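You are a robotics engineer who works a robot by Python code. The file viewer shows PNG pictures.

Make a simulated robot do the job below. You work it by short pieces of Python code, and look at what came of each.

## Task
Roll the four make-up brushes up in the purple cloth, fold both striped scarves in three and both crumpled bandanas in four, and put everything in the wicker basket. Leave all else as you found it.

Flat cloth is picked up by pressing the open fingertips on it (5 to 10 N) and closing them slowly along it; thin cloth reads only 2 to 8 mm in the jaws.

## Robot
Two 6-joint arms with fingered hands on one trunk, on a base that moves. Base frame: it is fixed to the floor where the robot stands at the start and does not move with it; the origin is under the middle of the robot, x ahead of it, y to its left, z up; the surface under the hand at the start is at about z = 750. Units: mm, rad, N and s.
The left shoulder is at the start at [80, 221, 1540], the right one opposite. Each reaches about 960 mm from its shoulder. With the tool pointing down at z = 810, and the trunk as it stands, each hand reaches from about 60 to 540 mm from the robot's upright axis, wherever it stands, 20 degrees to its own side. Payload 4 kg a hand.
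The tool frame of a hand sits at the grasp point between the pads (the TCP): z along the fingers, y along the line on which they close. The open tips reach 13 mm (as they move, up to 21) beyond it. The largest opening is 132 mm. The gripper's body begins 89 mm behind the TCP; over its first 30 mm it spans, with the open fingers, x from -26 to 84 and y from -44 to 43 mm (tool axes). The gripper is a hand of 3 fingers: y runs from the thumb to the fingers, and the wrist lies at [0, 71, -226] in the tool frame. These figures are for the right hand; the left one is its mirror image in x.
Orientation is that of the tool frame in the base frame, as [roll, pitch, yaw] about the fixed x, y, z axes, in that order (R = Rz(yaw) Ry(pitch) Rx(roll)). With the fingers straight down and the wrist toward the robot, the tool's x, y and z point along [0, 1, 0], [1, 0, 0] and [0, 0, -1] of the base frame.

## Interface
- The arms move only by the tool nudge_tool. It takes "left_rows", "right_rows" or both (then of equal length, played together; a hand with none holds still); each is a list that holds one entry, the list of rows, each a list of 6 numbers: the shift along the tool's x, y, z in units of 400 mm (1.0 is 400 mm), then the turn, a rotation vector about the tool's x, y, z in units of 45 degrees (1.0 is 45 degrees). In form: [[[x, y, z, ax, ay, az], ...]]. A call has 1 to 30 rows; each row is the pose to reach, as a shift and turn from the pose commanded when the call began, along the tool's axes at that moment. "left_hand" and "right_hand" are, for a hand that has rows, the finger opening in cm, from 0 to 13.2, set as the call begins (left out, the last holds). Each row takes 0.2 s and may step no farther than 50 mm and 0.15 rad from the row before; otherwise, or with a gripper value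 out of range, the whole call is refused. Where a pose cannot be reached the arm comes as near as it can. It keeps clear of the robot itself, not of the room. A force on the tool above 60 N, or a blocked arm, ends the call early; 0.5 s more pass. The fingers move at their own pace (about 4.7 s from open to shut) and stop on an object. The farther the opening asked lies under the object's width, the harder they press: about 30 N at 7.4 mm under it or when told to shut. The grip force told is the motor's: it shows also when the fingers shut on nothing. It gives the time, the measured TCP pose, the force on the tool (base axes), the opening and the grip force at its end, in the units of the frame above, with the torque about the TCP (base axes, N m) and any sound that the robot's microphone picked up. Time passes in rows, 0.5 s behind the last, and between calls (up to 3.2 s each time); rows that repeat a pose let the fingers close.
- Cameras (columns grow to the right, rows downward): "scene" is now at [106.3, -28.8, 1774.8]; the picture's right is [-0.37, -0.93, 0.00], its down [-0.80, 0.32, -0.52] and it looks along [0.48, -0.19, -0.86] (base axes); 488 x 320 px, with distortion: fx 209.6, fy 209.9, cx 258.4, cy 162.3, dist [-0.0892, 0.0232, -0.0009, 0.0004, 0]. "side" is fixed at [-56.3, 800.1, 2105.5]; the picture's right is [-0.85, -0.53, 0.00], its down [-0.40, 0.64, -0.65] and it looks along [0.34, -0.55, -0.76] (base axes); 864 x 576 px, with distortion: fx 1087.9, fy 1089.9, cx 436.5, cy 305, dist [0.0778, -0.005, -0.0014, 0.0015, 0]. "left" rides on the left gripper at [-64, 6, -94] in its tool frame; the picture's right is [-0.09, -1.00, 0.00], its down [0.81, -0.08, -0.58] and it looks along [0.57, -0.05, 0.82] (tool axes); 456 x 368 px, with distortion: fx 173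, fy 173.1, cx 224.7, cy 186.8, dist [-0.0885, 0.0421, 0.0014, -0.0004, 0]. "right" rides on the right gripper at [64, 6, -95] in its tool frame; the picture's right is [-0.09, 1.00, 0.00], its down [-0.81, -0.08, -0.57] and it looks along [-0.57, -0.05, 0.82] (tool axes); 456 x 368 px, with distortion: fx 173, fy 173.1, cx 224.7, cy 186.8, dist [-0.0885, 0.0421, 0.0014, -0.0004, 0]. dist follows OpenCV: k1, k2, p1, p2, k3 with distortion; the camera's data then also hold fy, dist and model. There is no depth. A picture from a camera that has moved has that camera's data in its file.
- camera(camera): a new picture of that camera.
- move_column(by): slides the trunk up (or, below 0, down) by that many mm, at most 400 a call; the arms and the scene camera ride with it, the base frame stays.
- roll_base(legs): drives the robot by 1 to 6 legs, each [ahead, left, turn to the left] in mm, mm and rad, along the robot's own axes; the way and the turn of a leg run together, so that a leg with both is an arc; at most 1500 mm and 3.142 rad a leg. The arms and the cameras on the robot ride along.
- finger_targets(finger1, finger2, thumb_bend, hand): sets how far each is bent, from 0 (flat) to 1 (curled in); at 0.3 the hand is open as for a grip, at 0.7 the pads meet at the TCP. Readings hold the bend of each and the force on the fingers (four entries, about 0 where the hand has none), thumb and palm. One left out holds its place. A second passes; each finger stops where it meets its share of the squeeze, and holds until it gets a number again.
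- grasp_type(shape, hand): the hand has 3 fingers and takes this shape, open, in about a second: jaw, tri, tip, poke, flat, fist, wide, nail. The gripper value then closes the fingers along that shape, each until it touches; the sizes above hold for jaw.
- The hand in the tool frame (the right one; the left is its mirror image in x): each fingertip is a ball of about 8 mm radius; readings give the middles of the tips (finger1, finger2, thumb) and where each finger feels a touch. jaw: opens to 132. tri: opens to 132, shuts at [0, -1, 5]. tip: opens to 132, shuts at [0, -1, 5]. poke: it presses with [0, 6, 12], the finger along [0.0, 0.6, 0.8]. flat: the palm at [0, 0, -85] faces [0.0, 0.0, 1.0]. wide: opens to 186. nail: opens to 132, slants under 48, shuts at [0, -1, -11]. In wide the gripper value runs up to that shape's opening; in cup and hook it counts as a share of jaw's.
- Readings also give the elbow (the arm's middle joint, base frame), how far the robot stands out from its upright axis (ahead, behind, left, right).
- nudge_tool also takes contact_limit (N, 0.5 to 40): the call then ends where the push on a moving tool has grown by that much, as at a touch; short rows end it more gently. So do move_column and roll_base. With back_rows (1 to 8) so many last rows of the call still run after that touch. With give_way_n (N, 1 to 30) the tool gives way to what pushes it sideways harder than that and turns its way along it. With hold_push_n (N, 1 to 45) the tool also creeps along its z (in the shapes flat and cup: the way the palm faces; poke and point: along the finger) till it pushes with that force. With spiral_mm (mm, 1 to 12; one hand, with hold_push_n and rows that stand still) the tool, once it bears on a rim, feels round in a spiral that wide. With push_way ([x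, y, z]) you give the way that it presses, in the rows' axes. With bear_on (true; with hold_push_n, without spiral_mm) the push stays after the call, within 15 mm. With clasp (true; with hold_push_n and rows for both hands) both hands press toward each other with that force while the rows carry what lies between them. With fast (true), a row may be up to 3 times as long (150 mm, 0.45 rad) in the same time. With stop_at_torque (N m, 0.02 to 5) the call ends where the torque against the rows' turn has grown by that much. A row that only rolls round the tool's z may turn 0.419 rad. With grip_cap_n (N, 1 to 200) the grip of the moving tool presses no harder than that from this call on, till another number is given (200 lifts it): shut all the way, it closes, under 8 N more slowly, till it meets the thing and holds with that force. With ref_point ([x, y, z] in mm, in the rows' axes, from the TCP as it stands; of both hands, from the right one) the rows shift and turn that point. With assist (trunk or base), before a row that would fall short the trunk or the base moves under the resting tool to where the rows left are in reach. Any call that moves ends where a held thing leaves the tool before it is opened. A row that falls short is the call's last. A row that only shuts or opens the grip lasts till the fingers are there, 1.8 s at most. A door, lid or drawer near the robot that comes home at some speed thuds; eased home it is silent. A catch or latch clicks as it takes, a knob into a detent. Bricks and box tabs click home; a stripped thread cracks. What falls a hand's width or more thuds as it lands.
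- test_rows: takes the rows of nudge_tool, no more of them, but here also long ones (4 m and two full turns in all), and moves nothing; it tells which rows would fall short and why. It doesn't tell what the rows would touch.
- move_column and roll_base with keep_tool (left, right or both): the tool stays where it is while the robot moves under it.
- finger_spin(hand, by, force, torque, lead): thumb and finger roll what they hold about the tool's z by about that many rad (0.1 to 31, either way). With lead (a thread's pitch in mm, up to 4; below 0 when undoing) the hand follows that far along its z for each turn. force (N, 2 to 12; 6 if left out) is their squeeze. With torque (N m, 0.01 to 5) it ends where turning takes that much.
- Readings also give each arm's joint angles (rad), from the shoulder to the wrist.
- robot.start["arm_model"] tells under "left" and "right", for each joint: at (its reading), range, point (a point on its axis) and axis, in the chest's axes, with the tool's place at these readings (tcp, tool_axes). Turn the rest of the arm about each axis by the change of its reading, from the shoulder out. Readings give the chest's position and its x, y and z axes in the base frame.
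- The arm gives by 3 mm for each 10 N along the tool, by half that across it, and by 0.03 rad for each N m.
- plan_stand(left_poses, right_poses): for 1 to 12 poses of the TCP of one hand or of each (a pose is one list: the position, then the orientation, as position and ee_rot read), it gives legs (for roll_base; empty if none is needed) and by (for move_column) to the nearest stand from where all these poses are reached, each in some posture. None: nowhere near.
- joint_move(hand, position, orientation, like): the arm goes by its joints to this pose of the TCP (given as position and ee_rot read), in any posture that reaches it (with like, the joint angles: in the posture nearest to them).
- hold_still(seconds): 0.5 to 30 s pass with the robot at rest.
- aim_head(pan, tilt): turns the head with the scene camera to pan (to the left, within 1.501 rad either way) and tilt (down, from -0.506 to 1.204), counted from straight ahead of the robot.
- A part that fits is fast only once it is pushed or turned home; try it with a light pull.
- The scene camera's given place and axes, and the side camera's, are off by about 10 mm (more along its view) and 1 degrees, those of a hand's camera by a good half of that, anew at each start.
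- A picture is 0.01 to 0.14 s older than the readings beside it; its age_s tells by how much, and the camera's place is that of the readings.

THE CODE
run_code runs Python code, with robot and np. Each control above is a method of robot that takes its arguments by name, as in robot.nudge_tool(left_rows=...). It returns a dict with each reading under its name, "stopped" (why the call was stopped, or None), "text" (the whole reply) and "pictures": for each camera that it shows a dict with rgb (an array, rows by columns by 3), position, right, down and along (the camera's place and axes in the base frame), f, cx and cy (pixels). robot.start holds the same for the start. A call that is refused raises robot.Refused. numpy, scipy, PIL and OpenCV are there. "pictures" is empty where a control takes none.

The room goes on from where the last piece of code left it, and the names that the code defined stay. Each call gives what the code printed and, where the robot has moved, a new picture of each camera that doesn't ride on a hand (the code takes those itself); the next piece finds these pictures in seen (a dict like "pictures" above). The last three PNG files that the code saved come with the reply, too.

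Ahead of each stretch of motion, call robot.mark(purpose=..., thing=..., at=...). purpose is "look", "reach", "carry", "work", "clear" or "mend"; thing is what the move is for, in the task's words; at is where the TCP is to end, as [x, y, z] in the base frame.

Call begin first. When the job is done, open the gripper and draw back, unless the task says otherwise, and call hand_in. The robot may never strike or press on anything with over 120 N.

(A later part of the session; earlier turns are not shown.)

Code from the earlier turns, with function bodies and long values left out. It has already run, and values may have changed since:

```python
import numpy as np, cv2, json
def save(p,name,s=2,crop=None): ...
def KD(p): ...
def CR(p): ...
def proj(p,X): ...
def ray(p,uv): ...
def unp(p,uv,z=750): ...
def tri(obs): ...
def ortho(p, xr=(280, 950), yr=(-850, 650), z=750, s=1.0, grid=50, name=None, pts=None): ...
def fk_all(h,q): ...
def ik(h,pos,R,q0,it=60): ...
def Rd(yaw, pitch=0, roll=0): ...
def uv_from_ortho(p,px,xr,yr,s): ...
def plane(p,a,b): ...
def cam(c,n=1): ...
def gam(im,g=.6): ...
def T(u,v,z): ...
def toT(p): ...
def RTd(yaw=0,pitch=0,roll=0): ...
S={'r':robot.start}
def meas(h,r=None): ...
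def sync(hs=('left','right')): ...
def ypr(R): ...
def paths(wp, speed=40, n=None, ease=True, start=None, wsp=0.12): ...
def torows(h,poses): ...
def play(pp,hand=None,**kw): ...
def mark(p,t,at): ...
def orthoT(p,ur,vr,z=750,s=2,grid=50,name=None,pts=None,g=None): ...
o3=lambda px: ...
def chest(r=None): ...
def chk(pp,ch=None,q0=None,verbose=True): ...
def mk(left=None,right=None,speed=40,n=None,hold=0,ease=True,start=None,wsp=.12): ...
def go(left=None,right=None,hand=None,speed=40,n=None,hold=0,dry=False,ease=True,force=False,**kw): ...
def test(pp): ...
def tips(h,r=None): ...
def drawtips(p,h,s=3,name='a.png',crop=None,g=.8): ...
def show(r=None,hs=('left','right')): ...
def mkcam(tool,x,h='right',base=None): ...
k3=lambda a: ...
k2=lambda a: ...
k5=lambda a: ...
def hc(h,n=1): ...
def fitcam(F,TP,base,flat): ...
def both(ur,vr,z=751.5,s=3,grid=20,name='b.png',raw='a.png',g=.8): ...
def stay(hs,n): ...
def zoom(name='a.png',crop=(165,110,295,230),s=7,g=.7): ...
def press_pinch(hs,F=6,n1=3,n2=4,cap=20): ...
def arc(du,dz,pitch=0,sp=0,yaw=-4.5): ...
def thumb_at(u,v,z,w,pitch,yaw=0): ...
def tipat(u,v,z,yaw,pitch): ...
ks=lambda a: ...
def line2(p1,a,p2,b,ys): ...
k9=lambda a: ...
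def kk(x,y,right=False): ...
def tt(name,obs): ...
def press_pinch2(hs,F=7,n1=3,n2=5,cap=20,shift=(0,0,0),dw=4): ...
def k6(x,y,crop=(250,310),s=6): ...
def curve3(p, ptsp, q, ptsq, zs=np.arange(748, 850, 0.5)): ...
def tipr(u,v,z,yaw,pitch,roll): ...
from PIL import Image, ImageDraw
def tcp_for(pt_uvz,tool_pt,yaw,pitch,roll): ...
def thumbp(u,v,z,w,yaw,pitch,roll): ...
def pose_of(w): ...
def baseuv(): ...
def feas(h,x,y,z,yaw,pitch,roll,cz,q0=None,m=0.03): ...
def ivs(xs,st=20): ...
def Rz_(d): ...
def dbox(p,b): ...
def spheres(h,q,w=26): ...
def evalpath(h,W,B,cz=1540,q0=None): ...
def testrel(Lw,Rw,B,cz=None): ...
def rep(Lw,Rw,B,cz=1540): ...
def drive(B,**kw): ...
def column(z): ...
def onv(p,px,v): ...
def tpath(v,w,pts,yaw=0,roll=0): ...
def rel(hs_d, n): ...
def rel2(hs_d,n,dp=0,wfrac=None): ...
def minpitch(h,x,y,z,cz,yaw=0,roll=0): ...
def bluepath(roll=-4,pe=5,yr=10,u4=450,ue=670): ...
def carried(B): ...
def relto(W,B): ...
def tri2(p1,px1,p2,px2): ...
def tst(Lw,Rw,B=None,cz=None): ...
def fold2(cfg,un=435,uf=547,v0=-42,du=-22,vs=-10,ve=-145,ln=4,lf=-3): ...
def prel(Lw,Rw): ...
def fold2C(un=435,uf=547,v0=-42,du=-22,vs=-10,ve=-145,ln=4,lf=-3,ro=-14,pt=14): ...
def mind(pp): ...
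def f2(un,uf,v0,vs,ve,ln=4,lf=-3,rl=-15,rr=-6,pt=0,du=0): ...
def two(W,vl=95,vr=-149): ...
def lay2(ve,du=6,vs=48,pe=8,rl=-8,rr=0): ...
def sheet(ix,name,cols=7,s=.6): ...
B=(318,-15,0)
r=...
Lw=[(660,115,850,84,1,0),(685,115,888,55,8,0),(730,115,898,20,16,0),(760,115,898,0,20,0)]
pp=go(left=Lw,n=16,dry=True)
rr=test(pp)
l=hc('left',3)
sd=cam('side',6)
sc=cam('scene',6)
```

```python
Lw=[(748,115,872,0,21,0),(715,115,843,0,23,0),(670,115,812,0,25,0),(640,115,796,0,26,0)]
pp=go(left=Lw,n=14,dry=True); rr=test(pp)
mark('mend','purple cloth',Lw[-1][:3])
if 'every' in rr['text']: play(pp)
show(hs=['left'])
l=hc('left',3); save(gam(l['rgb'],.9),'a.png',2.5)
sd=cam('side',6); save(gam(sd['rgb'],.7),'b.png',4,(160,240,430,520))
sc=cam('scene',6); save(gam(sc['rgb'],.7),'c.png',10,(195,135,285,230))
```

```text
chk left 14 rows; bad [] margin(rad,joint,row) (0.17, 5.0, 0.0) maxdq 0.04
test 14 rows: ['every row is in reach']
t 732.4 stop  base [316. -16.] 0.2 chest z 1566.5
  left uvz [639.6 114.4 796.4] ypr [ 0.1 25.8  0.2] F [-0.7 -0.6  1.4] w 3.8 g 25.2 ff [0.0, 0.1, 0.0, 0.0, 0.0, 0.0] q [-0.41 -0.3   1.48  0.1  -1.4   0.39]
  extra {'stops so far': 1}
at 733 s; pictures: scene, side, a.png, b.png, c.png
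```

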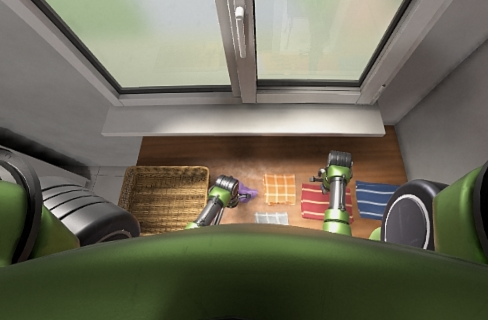

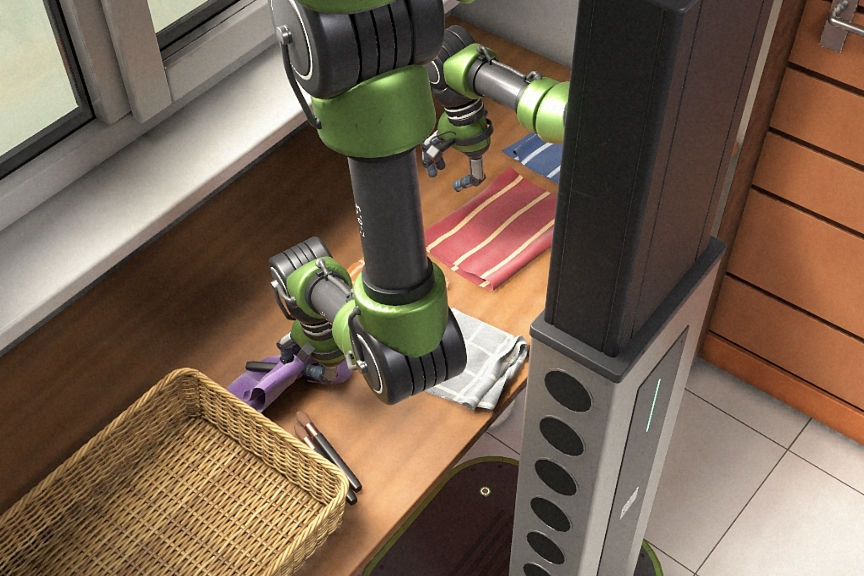

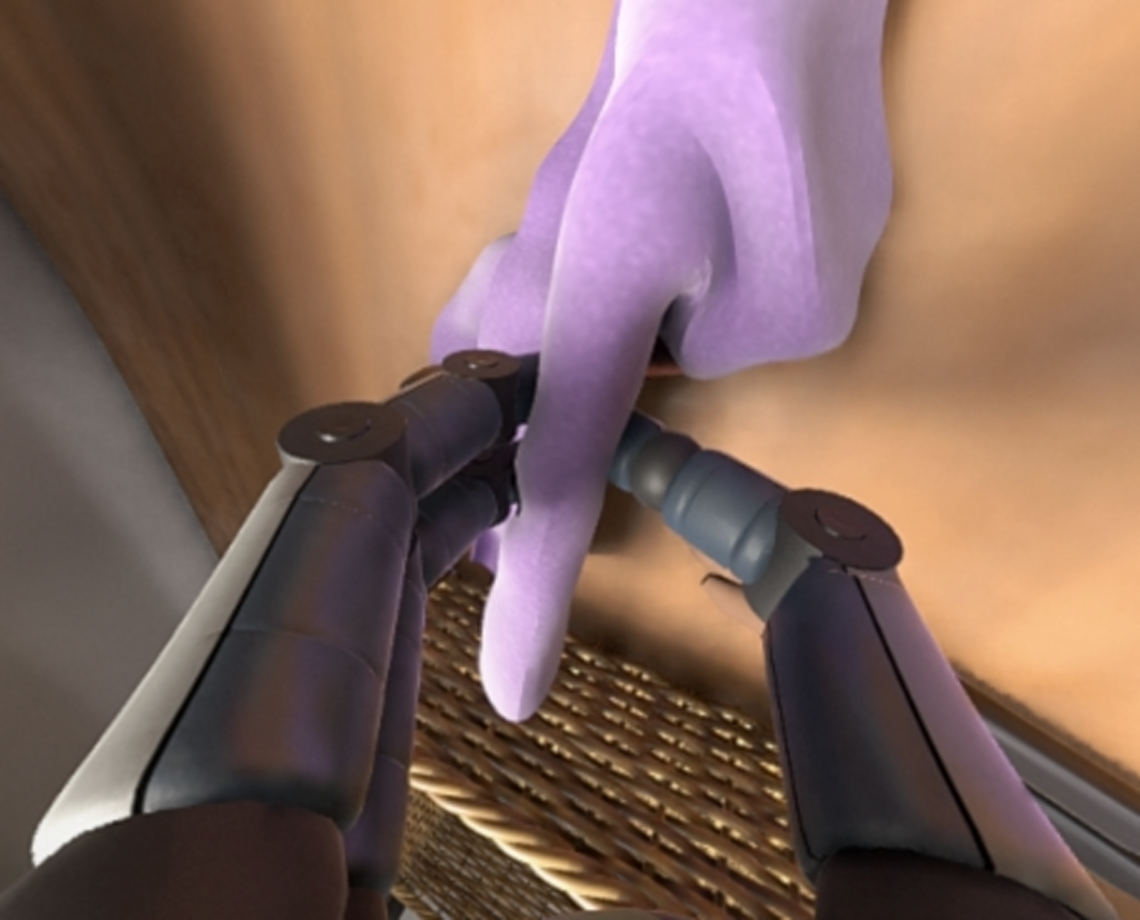

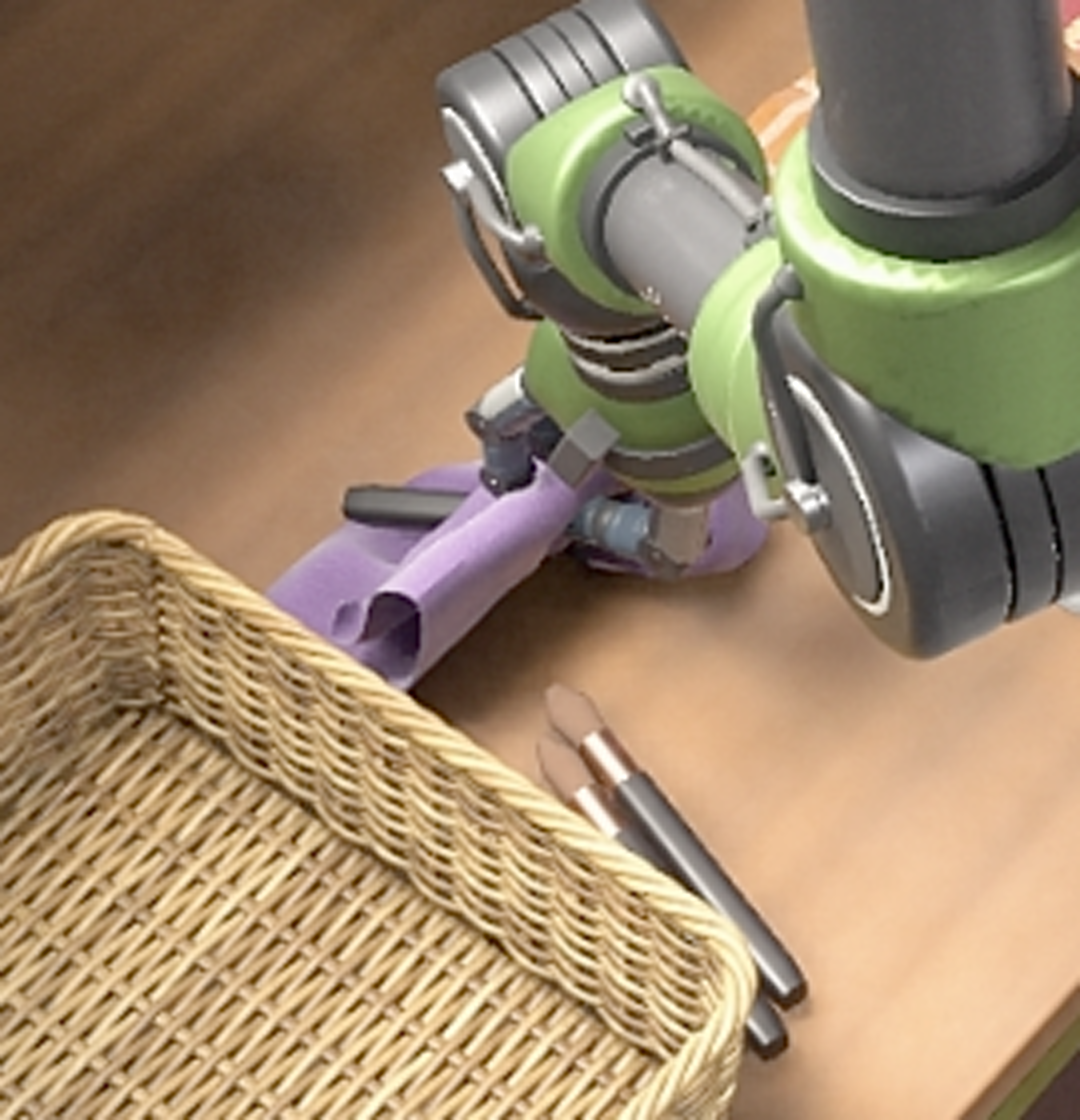

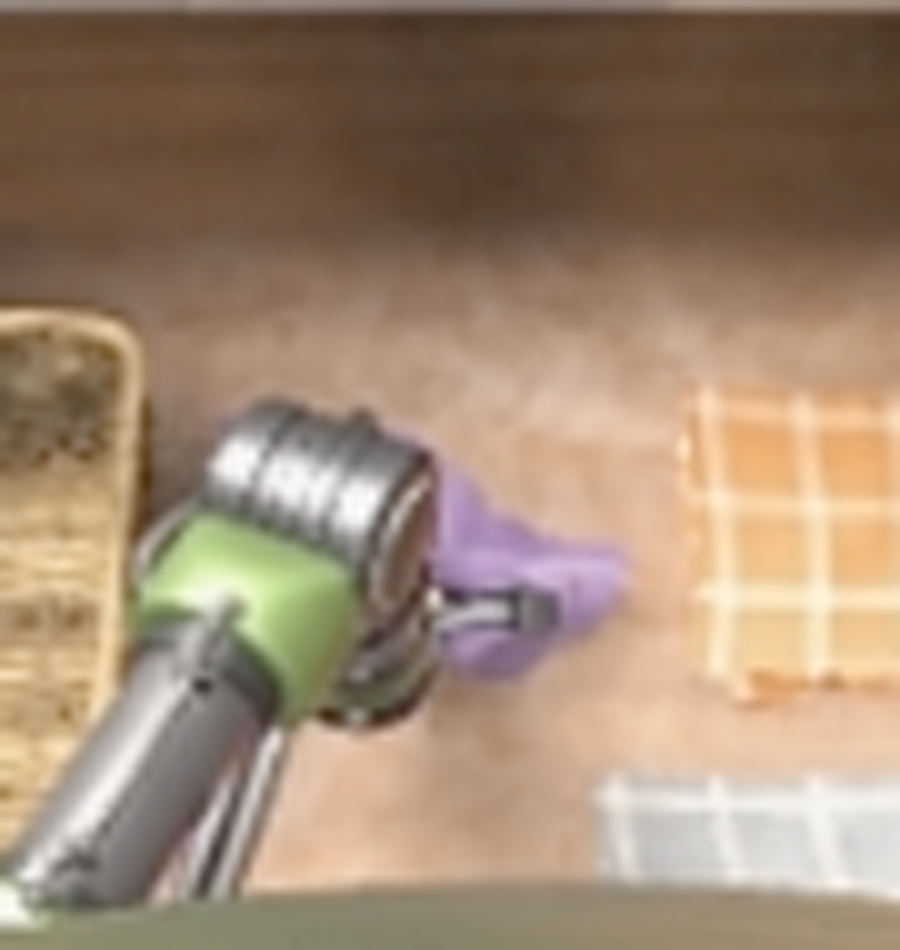

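```python
for z in (761,770,780):
    print(z,[np.round(toT(unp(sd,np.array(px),z)[0])) for px in ((246.5,365.6),(277,367))], np.round(toT(unp(l,np.array((264,146.)),z)[0])))
Image.fromarray(np.hstack([orthoT(q,(560,820),(-20,260),761,3.2,20,g=.7) for q in (sd,l)])).save('a.png')
save(gam(sd['rgb'],.6),'b.png',9,(215,335,345,425))
```

```text
761 [array([730., 149., 761.]), array([691., 122., 761.])] [631. 106. 761.]
770 [array([724., 153., 770.]), array([685., 127., 770.])] [629. 103. 770.]
780 [array([718., 158., 780.]), array([679., 131., 780.])] [627.  99. 780.]
at 733 s; pictures: a.png, b.png
```

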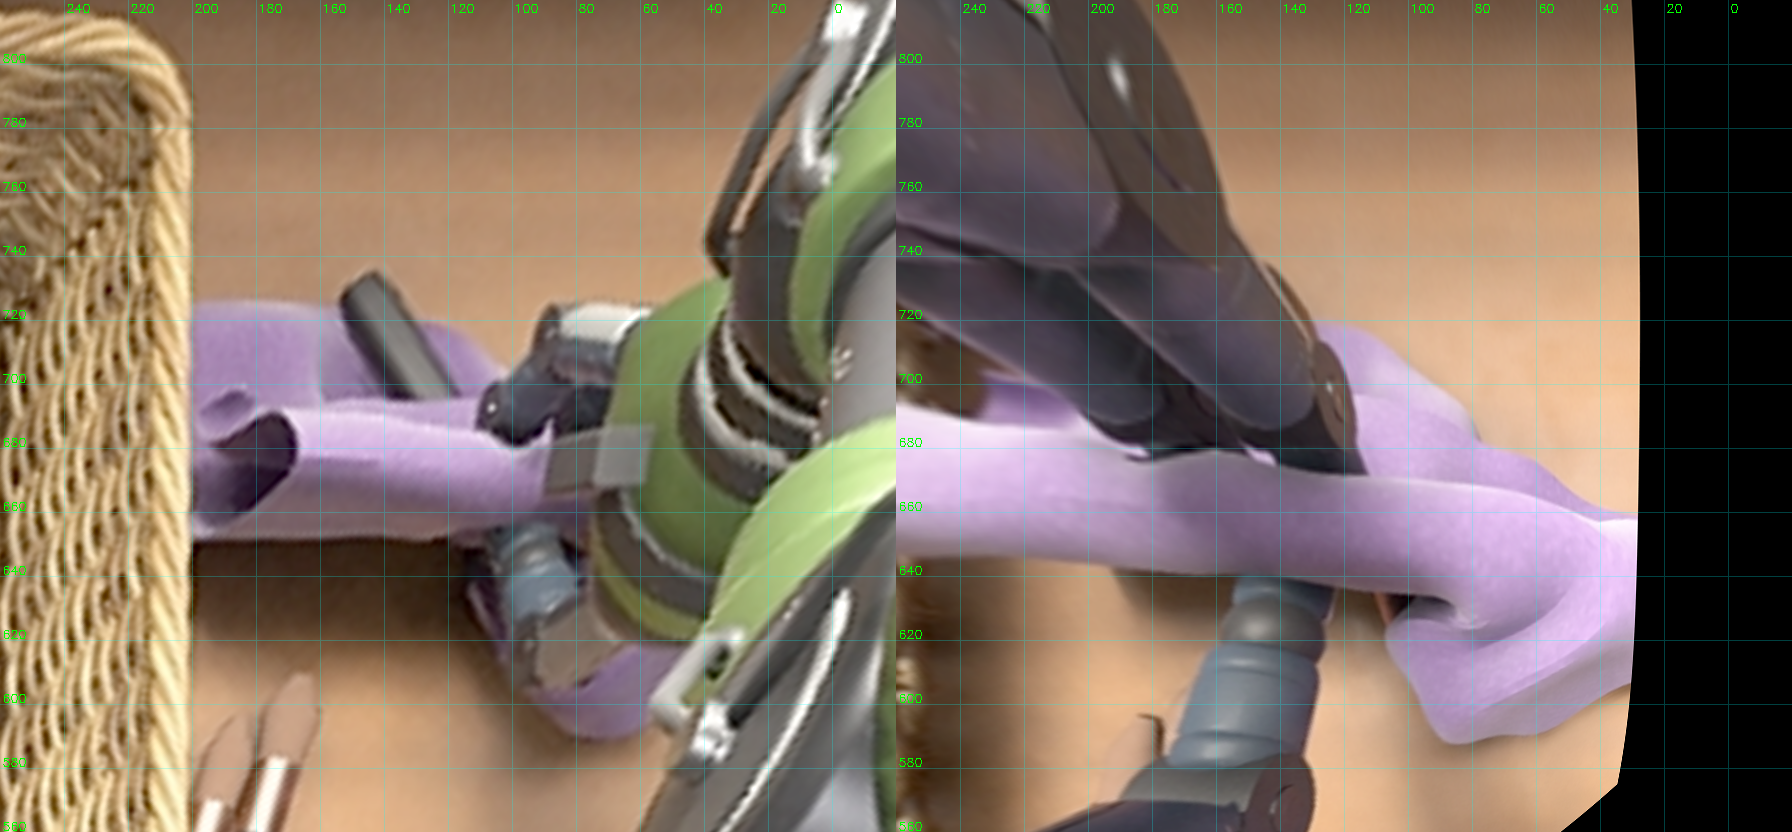

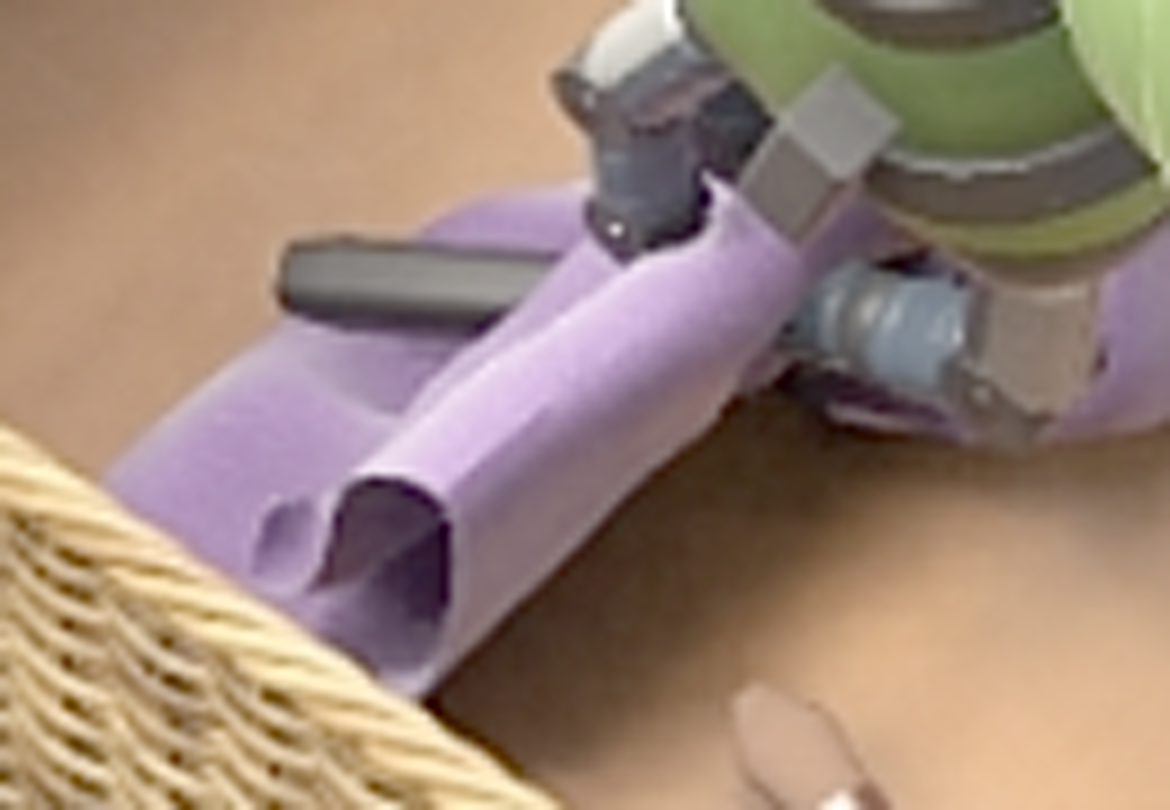

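```python
for lp in (26,36):
  for rp in (-3,-8):
    Lw=[(640,114,796,0,26+(lp-26)*k,0) for k in (.3,.7,1,1,1,1)]
    Rw=[(700,-150,850,-30,8,0),(722,40,835,-55,0,-2),(716,140,800,-60,rp,rp*.55),(714,143,768,-60,rp,rp*.55),(745,160,772,-60,rp,rp*.55),(740,150,800,-60,rp,rp*.55)]
    pp=mk(Lw,Rw,40,24); print(lp,rp,mind(pp),[t[:120] for t in tst(Lw,Rw)]); rep(None,Rw,(316,-16,0.2),1566.5)
```

```text
26 -3 [252 238 222 207 193 181 163 139 115  92  71  55  47  27   3 -13  -7  16
  13   2   2  33  33  33] ['right hand would fall short: row 3, 4, 5, 6 (row 3: the arm is stretched; short by 11.0 mm and 0.017 rad; the last pose ']
  right ok 110000 mg [0.23, 0.65, 0.34, 0.4, 0.4, 0.4] clear [(58, 'wr'), (49, 'wr'), (48, 'wr'), (43, 'wr')]
26 -8 [252 238 222 207 193 181 163 139 115  92  71  55  47  27   3 -13  -5  17
  20  12  12  43  43  42] ['right hand would fall short: row 3, 4, 5, 6 (row 3: the arm is stretched; short by 30.0 mm and 0.052 rad; the last pose ']
  right ok 110000 mg [0.23, 0.65, 0.03, 0.03, 0.03, 0.03] clear [(58, 'wr'), (44, 'wr'), (51, 'wr'), (41, 'wr'), (38, 'wr')]
36 -3 [252 238 223 208 195 183 164 140 117  95  76  62  53  28   7  -7  -1  18
  19  11  12  42  42  41] ['right hand would fall short: row 3, 4, 5, 6 (row 3: the arm is stretched; short by 11.0 mm and 0.017 rad; the last pose ']
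  right ok 110000 mg [0.23, 0.65, 0.34, 0.4, 0.4, 0.4] clear [(58, 'wr'), (49, 'wr'), (48, 'wr'), (43, 'wr')]
36 -8 [252 238 223 208 195 183 164 140 117  95  76  62  53  28   7  -7   1  18
  24  20  22  53  52  49] ['right hand would fall short: row 3, 4, 5, 6 (row 3: the arm is stretched; short by 30.0 mm and 0.052 rad; the last pose ']
  right ok 110000 mg [0.23, 0.65, 0.03, 0.03, 0.03, 0.03] clear [(58, 'wr'), (44, 'wr'), (51, 'wr'), (41, 'wr'), (38, 'wr')]
at 733 s; pictures: scene, side
```

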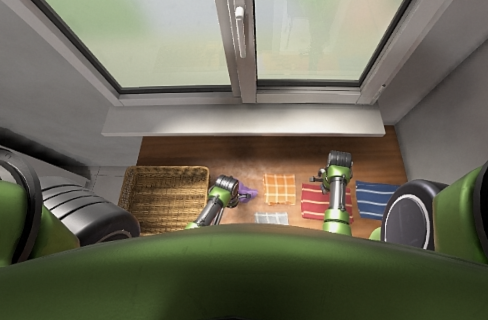

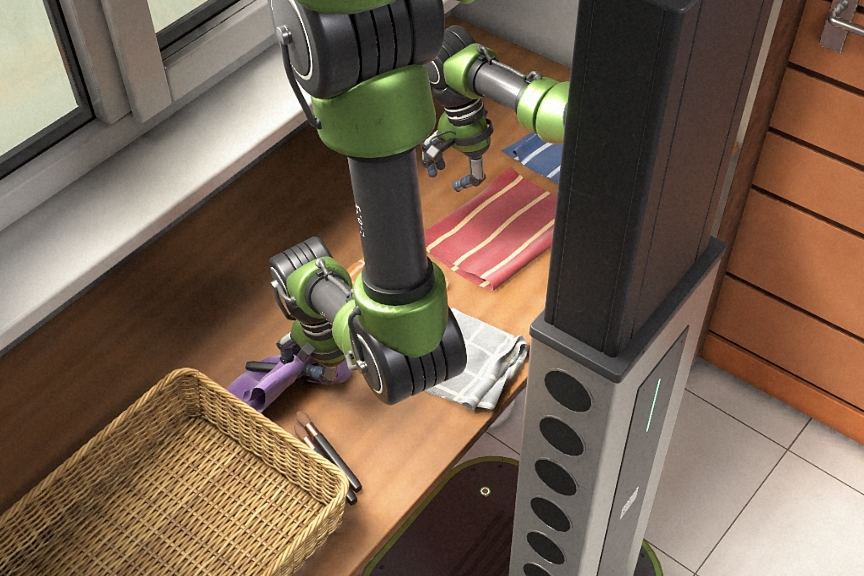

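```python
Lw=[(640,114,796,0,p,0) for p in (32,38,40,40,40,40,40)]
Rw=[(715,-150,850,-30,8,0),(742,-10,840,-60,0,-2),(742,100,815,-62,-3,-2),(724,142,795,-60,-5,-3),(714,143,768,-60,-5,-3),(730,150,770,-60,-5,-3),(730,150,800,-60,-5,-3)]
pp=mk(Lw,Rw,40,28); print(mind(pp))
for cz in (1535,1520):
    print(cz,[t[:140] for t in tst(Lw,Rw,cz=cz)]); rep(Lw,Rw,(316,-16,0.2),cz)
```

```text
[253 239 225 213 202 193 182 164 147 131 118 108 101  96  81  66  52  37
  27  23  28  37  37  29  16  33  36  40]
1535 ['right hand would fall short: row 5, 6, 7 (row 5: the arm is stretched; short by 28.0 mm and 0.0 rad; the last pose is in reach with the trun']
  left ok 1111111 mg [0.64, 0.74, 0.73, 0.73, 0.73, 0.73, 0.73] clear []
  right ok 1110000 mg [0.14, 0.51, 0.74, 0.22, 0.4, 0.4, 0.33] clear [(35, 'cam'), (25, 'wr'), (26, 'wr'), (42, 'wr'), (33, 'wr'), (26, 'wr')]
1520 ['right hand would fall short: row 5, 6 (row 5: the arm is stretched; short by 5.0 mm and 0.0 rad; another posture of the arm reaches the last']
  left ok 1111111 mg [0.6, 0.72, 0.71, 0.71, 0.71, 0.71, 0.71] clear []
  right ok 1111000 mg [0.1, 0.47, 0.72, 0.47, 0.0, 0.0, 0.0] clear [(35, 'cam'), (25, 'wr'), (23, 'wr'), (34, 'wr'), (25, 'wr'), (16, 'wr')]
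at 733 s; pictures: scene, side
```

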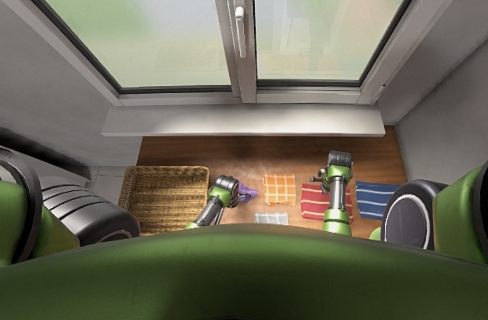

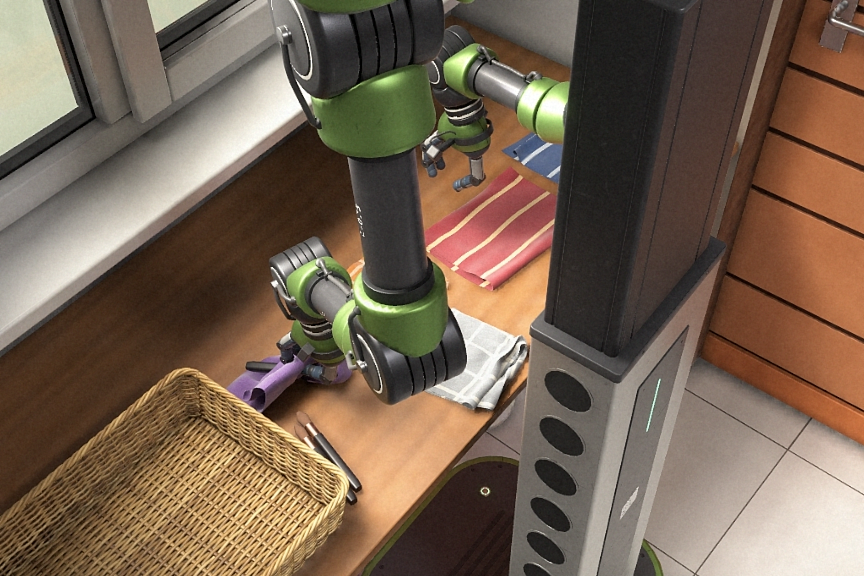

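```python
Lw=[(u,113,796,0,p,0) for u,p in ((630,32),(618,38),(612,40),(612,40),(612,40),(612,40),(612,40))]
Rw=[(700,-150,850,-30,12,0),(720,-10,840,-60,4,0),(718,100,815,-62,0,0),(696,142,795,-62,-1,0),(686,143,768,-62,-1,0),(715,160,772,-62,-1,0),(715,160,800,-62,-1,0)]
pp=mk(Lw,Rw,40,28); print(mind(pp))
for cz in (1566.5,1545,1530):
    print(cz,[t[:140] for t in tst(Lw,Rw,cz=cz)]); rep(Lw,Rw,(316,-16,0.2),cz)
```

```text
[252 237 222 208 196 186 173 154 136 121 109 100  93  88  72  57  43  31
  25  26  35  37  26  12  14  41  44  47]
1566.5 ['right hand would fall short: row 5, 6, 7 (row 5: the arm is stretched; short by 18.0 mm and 0.0 rad; the last pose is in reach with the trun']
  left ok 1111111 mg [0.74, 0.74, 0.72, 0.72, 0.72, 0.72, 0.72] clear []
  right ok 1111000 mg [0.29, 0.65, 0.73, 0.36, 0.42, 0.42, 0.34] clear [(57, 'wr')]
1545 ['right hand would fall short: row 6 (row 6: the arm is stretched; short by 22.0 mm and 0.0 rad; another posture of the arm reaches the last p']
  left ok 1111111 mg [0.68, 0.71, 0.69, 0.69, 0.69, 0.69, 0.69] clear []
  right ok 1111101 mg [0.23, 0.59, 0.82, 0.64, 0.37, 0.4, 0.42] clear [(57, 'wr'), (57, 'wr'), (50, 'wr')]
1530 ['every row is in reach']
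  left ok 1111111 mg [0.64, 0.69, 0.67, 0.67, 0.67, 0.67, 0.67] clear []
  right ok 1111100 mg [0.19, 0.55, 0.77, 0.76, 0.58, 0.09, 0.0] clear [(57, 'wr'), (48, 'wr')]
at 733 s; pictures: scene, side
```

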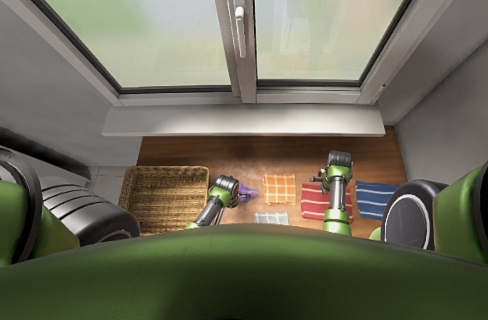

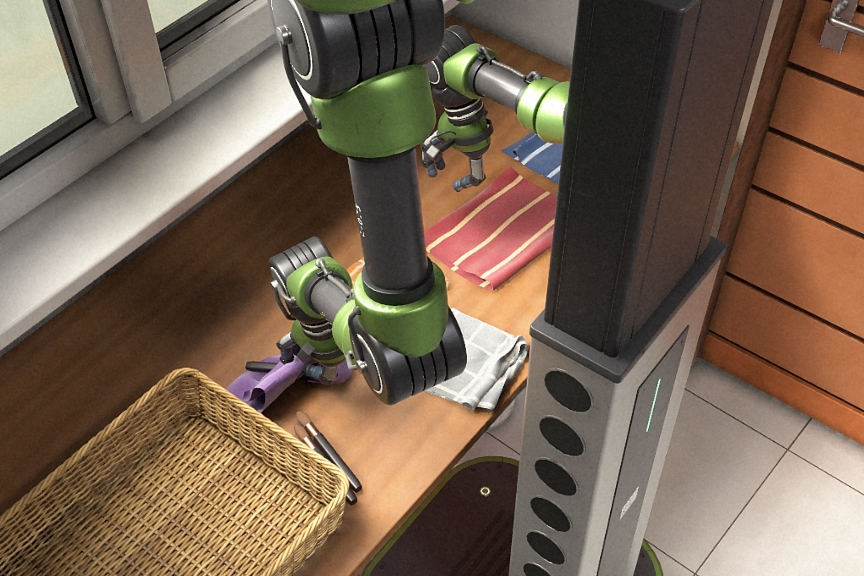

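```python
mark('mend','make-up brush',(692,142,797))
r=robot.move_column(by=-38.0,keep_tool='left'); S['r']=r; sync(['left','right']); print(r['stopped']); show()
Lw=[(u,113,796,0,p,0) for u,p in ((630,32),(618,38),(612,40),(612,40))]
Rw=[(700,-150,835,-30,12,0),(720,-10,835,-60,4,0),(718,100,815,-62,0,0),(696,142,797,-62,-1,0)]
pp=mk(Lw,Rw,40,18); print(mind(pp)); rr=test(pp); t=tst(Lw,Rw); print(t)
if 'every' in rr['text'] and 'every' in t[0]:
    play(pp,hand={'right':30}); show()
l=hc('left',2); r=hc('right',2)
Image.fromarray(np.hstack([cv2.resize(gam(q['rgb'],.8),None,fx=2,fy=2,interpolation=cv2.INTER_CUBIC) for q in (l,r)])).save('a.png')
orthoT(r,(560,780),(20,240),762,4,20,name='b.png',pts=toT(tips('right')),g=.8)
```

```text
None
t 734.0 stop  base [316. -16.] 0.2 chest z 1528.6
  left uvz [640.  114.1 796.8] ypr [ 0.1 25.9  0.2] F [-0.5 -0.6  1.7] w 3.8 g 25.1 ff [1.2, 0.4, 0.0, 0.1, 0.0, 0.0] q [-0.41 -0.34  1.63  0.1  -1.52  0.4 ]
  right uvz [ 672.3 -299.2  826.1] ypr [-0.1 16.9  0.1] F [-0.2  0.9  0.7] w 28.6 g 0.1 ff [0.1, 0.1, 0.1, 0.0, 0.0, 0.0] q [ 0.22 -0.23  1.64 -0.09 -1.8  -0.22]
  extra {'left_touch': [[-11.4, 2.6, -3.2], [9.9, 5.0, -3.6], None], 'stops so far': 1}
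[242 222 204 188 176 156 132 113 100  92  76  56  37  25  28  39  29  23]
test 18 rows: ['every row is in reach']
['every row is in reach']
t 739.1 stop  base [316. -16.] 0.2 chest z 1528.7
  left uvz [612.1 114.2 795.2] ypr [ 0.1 39.8  0. ] F [-0.7  0.   1.6] w 3.8 g 24.7 ff [0.1, 0.0, 0.1, 0.1, 0.1, 0.1] q [-0.63 -0.5   1.67  0.   -1.18  0.63]
  right uvz [695.6 142.  796.3] ypr [-62.1  -1.    0. ] F [-0.4  0.4 -0.6] w 28.6 g 0.0 ff [0.0, 0.0, 0.1, 0.1, 0.0, 0.2] q [-0.75  0.33  0.85  0.78 -1.12  1.51]
  extra {'stops so far': 1}
at 739 s; pictures: scene, side, a.png, b.png
```

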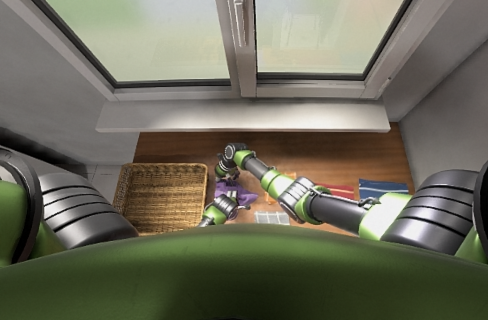

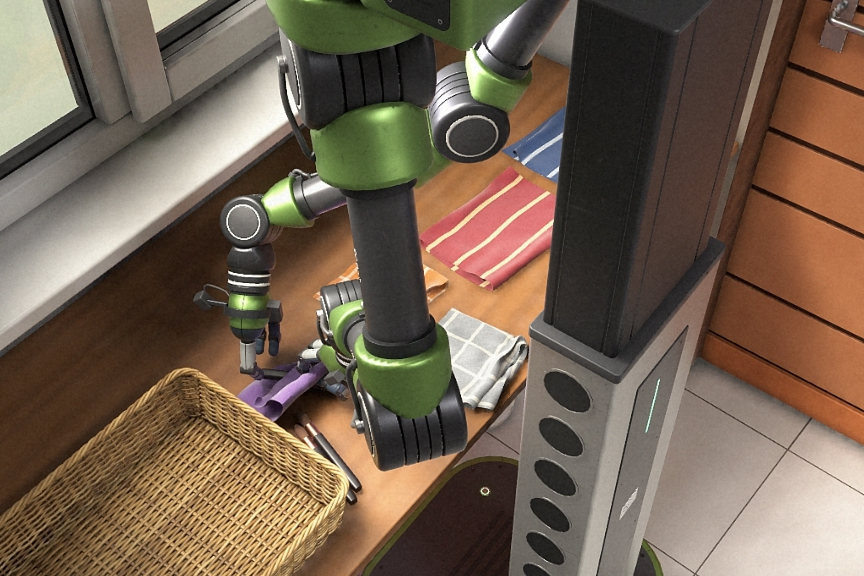

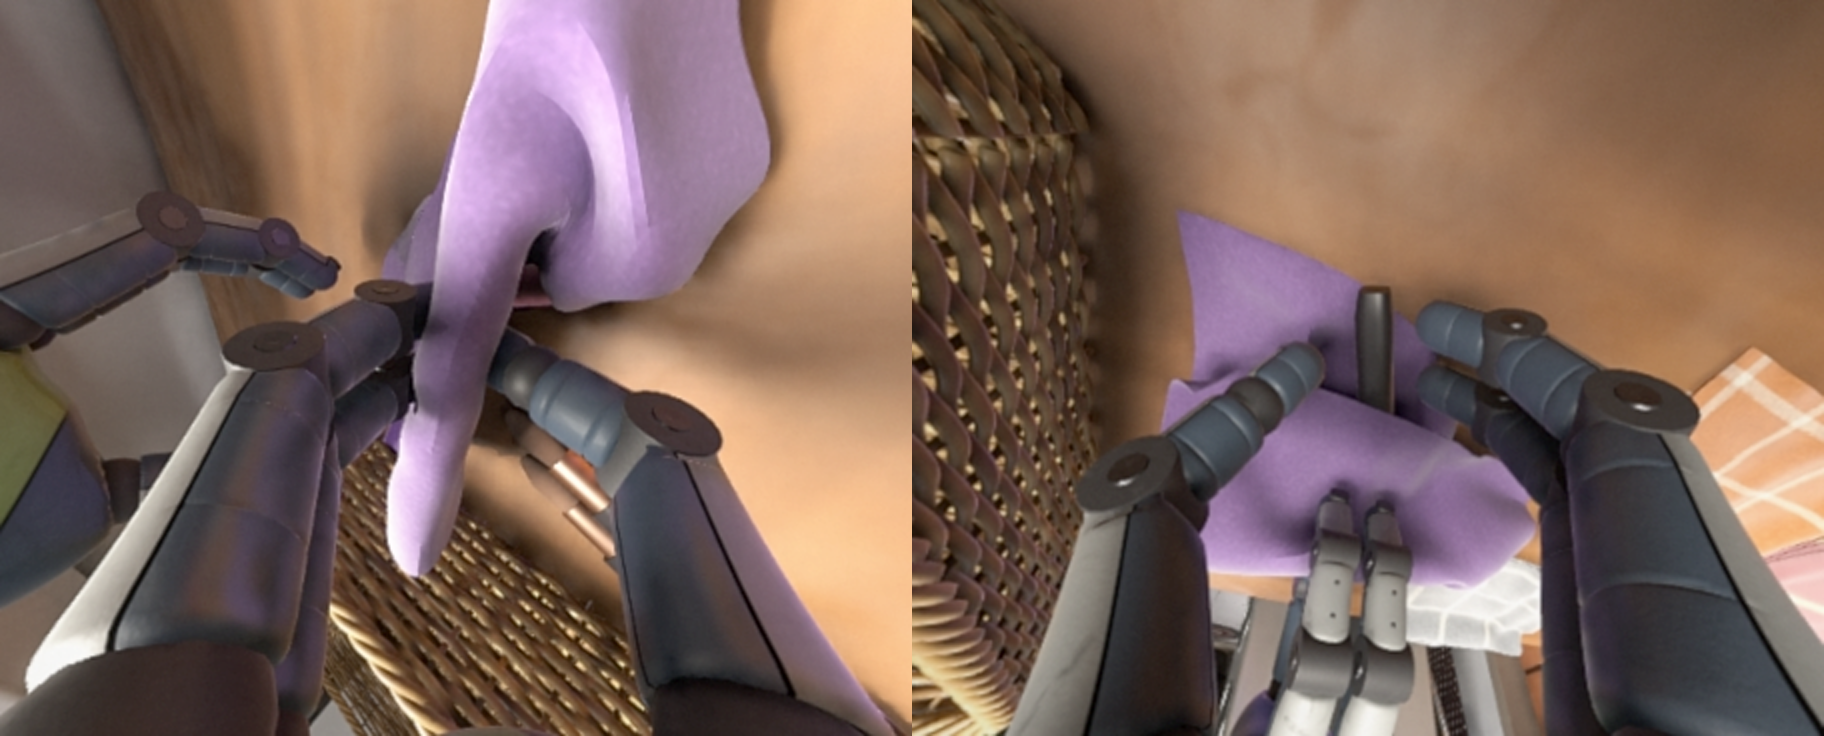

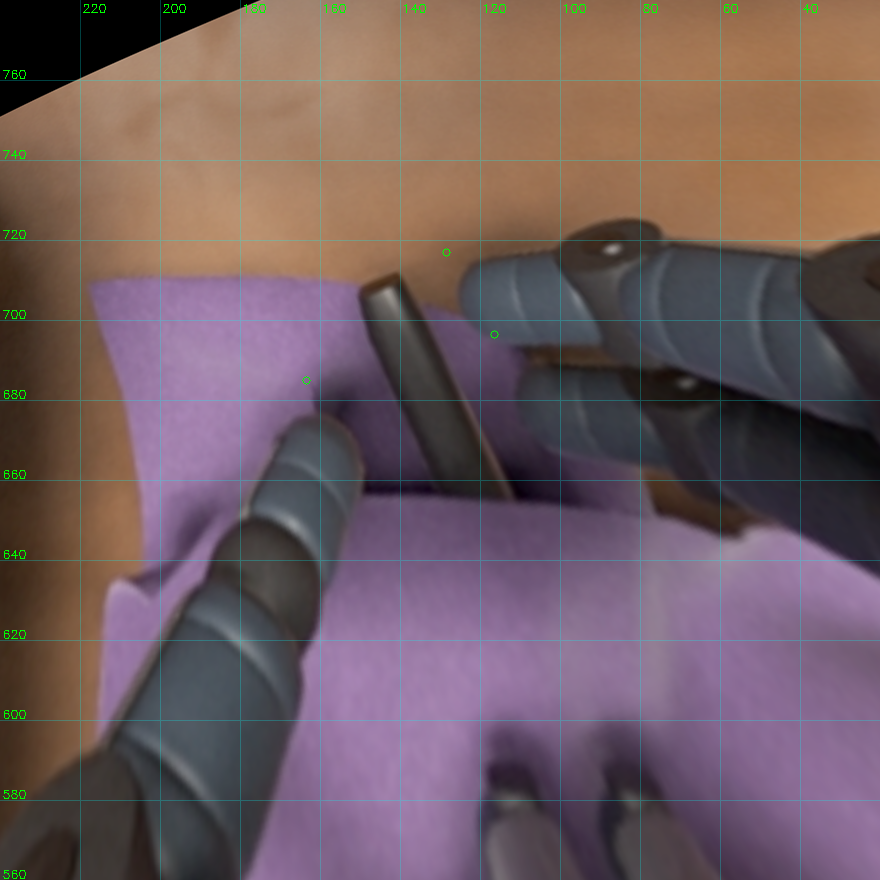

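```python
Rw=[(690,137,768.5,-66,-1,0)]
pp=mk([(612,113,796,0,40,0)],Rw,40,4); print(mind(pp))
play({'right':pp['right']},contact_limit=6); show(hs=['right'])
play(stay(['right'],6),hand={'right':0},grip_cap_n=15); show()
l=hc('left',2); r=hc('right',2)
Image.fromarray(np.hstack([cv2.resize(gam(q['rgb'],.8),None,fx=2,fy=2,interpolation=cv2.INTER_CUBIC) for q in (l,r)])).save('a.png')
```

```text
[21 15 10  9]
t 742.3 stop  base [316. -16.] 0.2 chest z 1528.7
  right uvz [690.  136.  768.5] ypr [-65.8  -0.9  -0.3] F [-0.7 -0.1 -0.1] w 28.6 g 0.0 ff [0.0, 0.1, 0.0, 0.0, 0.0, 0.0] q [-0.76  0.35  0.73  0.82 -1.    1.48]
  extra {'stops so far': 1}
t 744.5 stop  base [316. -16.] 0.2 chest z 1528.7
  left uvz [612.1 114.2 795.2] ypr [ 0.1 39.8  0. ] F [-0.2  0.2  1.5] w 3.8 g 25.0 ff [0.0, 0.0, 0.0, 0.0, 0.0, 0.0] q [-0.63 -0.5   1.67  0.   -1.18  0.63]
  right uvz [690.2 136.2 768.5] ypr [-65.8  -0.9  -0.2] F [-0.9  0.3  0. ] w 8.0 g 15.2 ff [7.6, 7.7, 0.0, 0.0, 14.9, 0.0] q [-0.76  0.35  0.73  0.82 -1.    1.48]
  extra {'left_mean force': [-1.25, 0.11, 1.87], 'right_mean force': [-0.87, 0.16, 0.37], 'right_touch': [[10.6, 8.2, 7.0], [-12.6, 8.5, 5.9], [0.1, -5.9, 5.3]], 'stops so far': 1}
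at 745 s; pictures: scene, side, a.png
```

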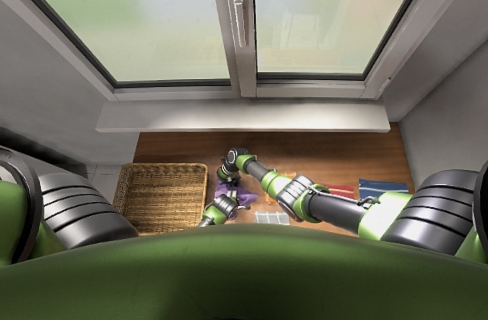

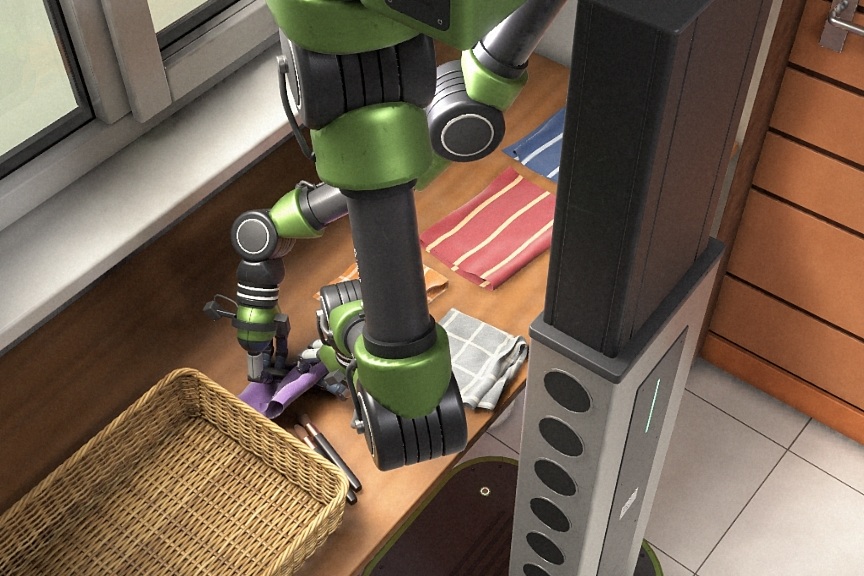

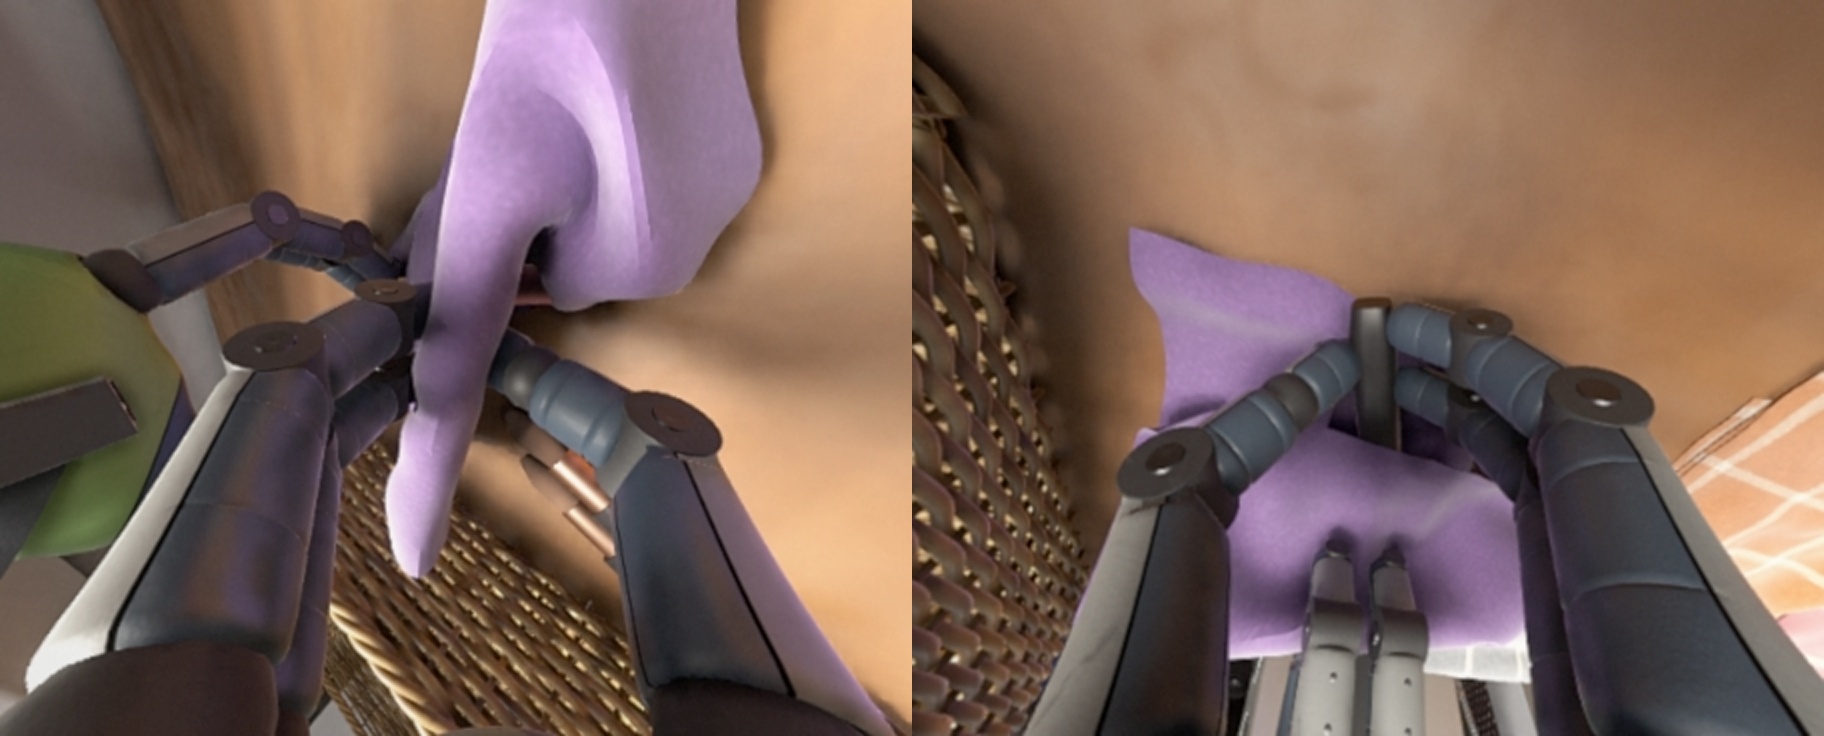

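```python
Rw=[(722,150,770,-66,-1,0)]
pp=mk(None,Rw,40,6); rr=test(pp)
mark('mend','make-up brush',Rw[-1][:3])
play(pp,contact_limit=6); show()
l=hc('left',2); r=hc('right',2)
Image.fromarray(np.hstack([cv2.resize(gam(q['rgb'],.8),None,fx=2,fy=2,interpolation=cv2.INTER_CUBIC) for q in (l,r)])).save('a.png')
```

```text
test 6 rows: ['every row is in reach']
STOPPED stopped in row 6 (right hand): the force on the tool changed by as much as was asked; the commanded pose now lies on the row's line, as far along as the tool got
t 748.5 stop stopped in row 6 (right hand): the force on the tool changed by as much as was asked; the commanded pose now l base [316. -16.] 0.2 chest z 1528.7
  left uvz [613.8 113.6 795.2] ypr [-0.3 40.  -0.3] F [ 0.1 -0.5  1.1] w 2.5 g 25.3 ff [0.0, 0.0, 0.1, 0.1, 0.1, 0.0] q [-0.63 -0.5   1.67  0.   -1.18  0.62]
  right uvz [713.1 146.4 769.6] ypr [-65.7  -0.8  -0.1] F [-2.3 -0.7  0.6] w 8.2 g 15.0 ff [8.1, 7.8, 0.0, 0.0, 15.3, 0.1] q [-0.74  0.48  0.52  0.85 -0.96  1.4 ]
  extra {'right_touch': [[11.2, 8.1, 7.6], [-12.4, 8.6, 5.3], [0.7, -5.7, 6.1]], 'stops so far': 1}
at 749 s; pictures: scene, side, a.png
```

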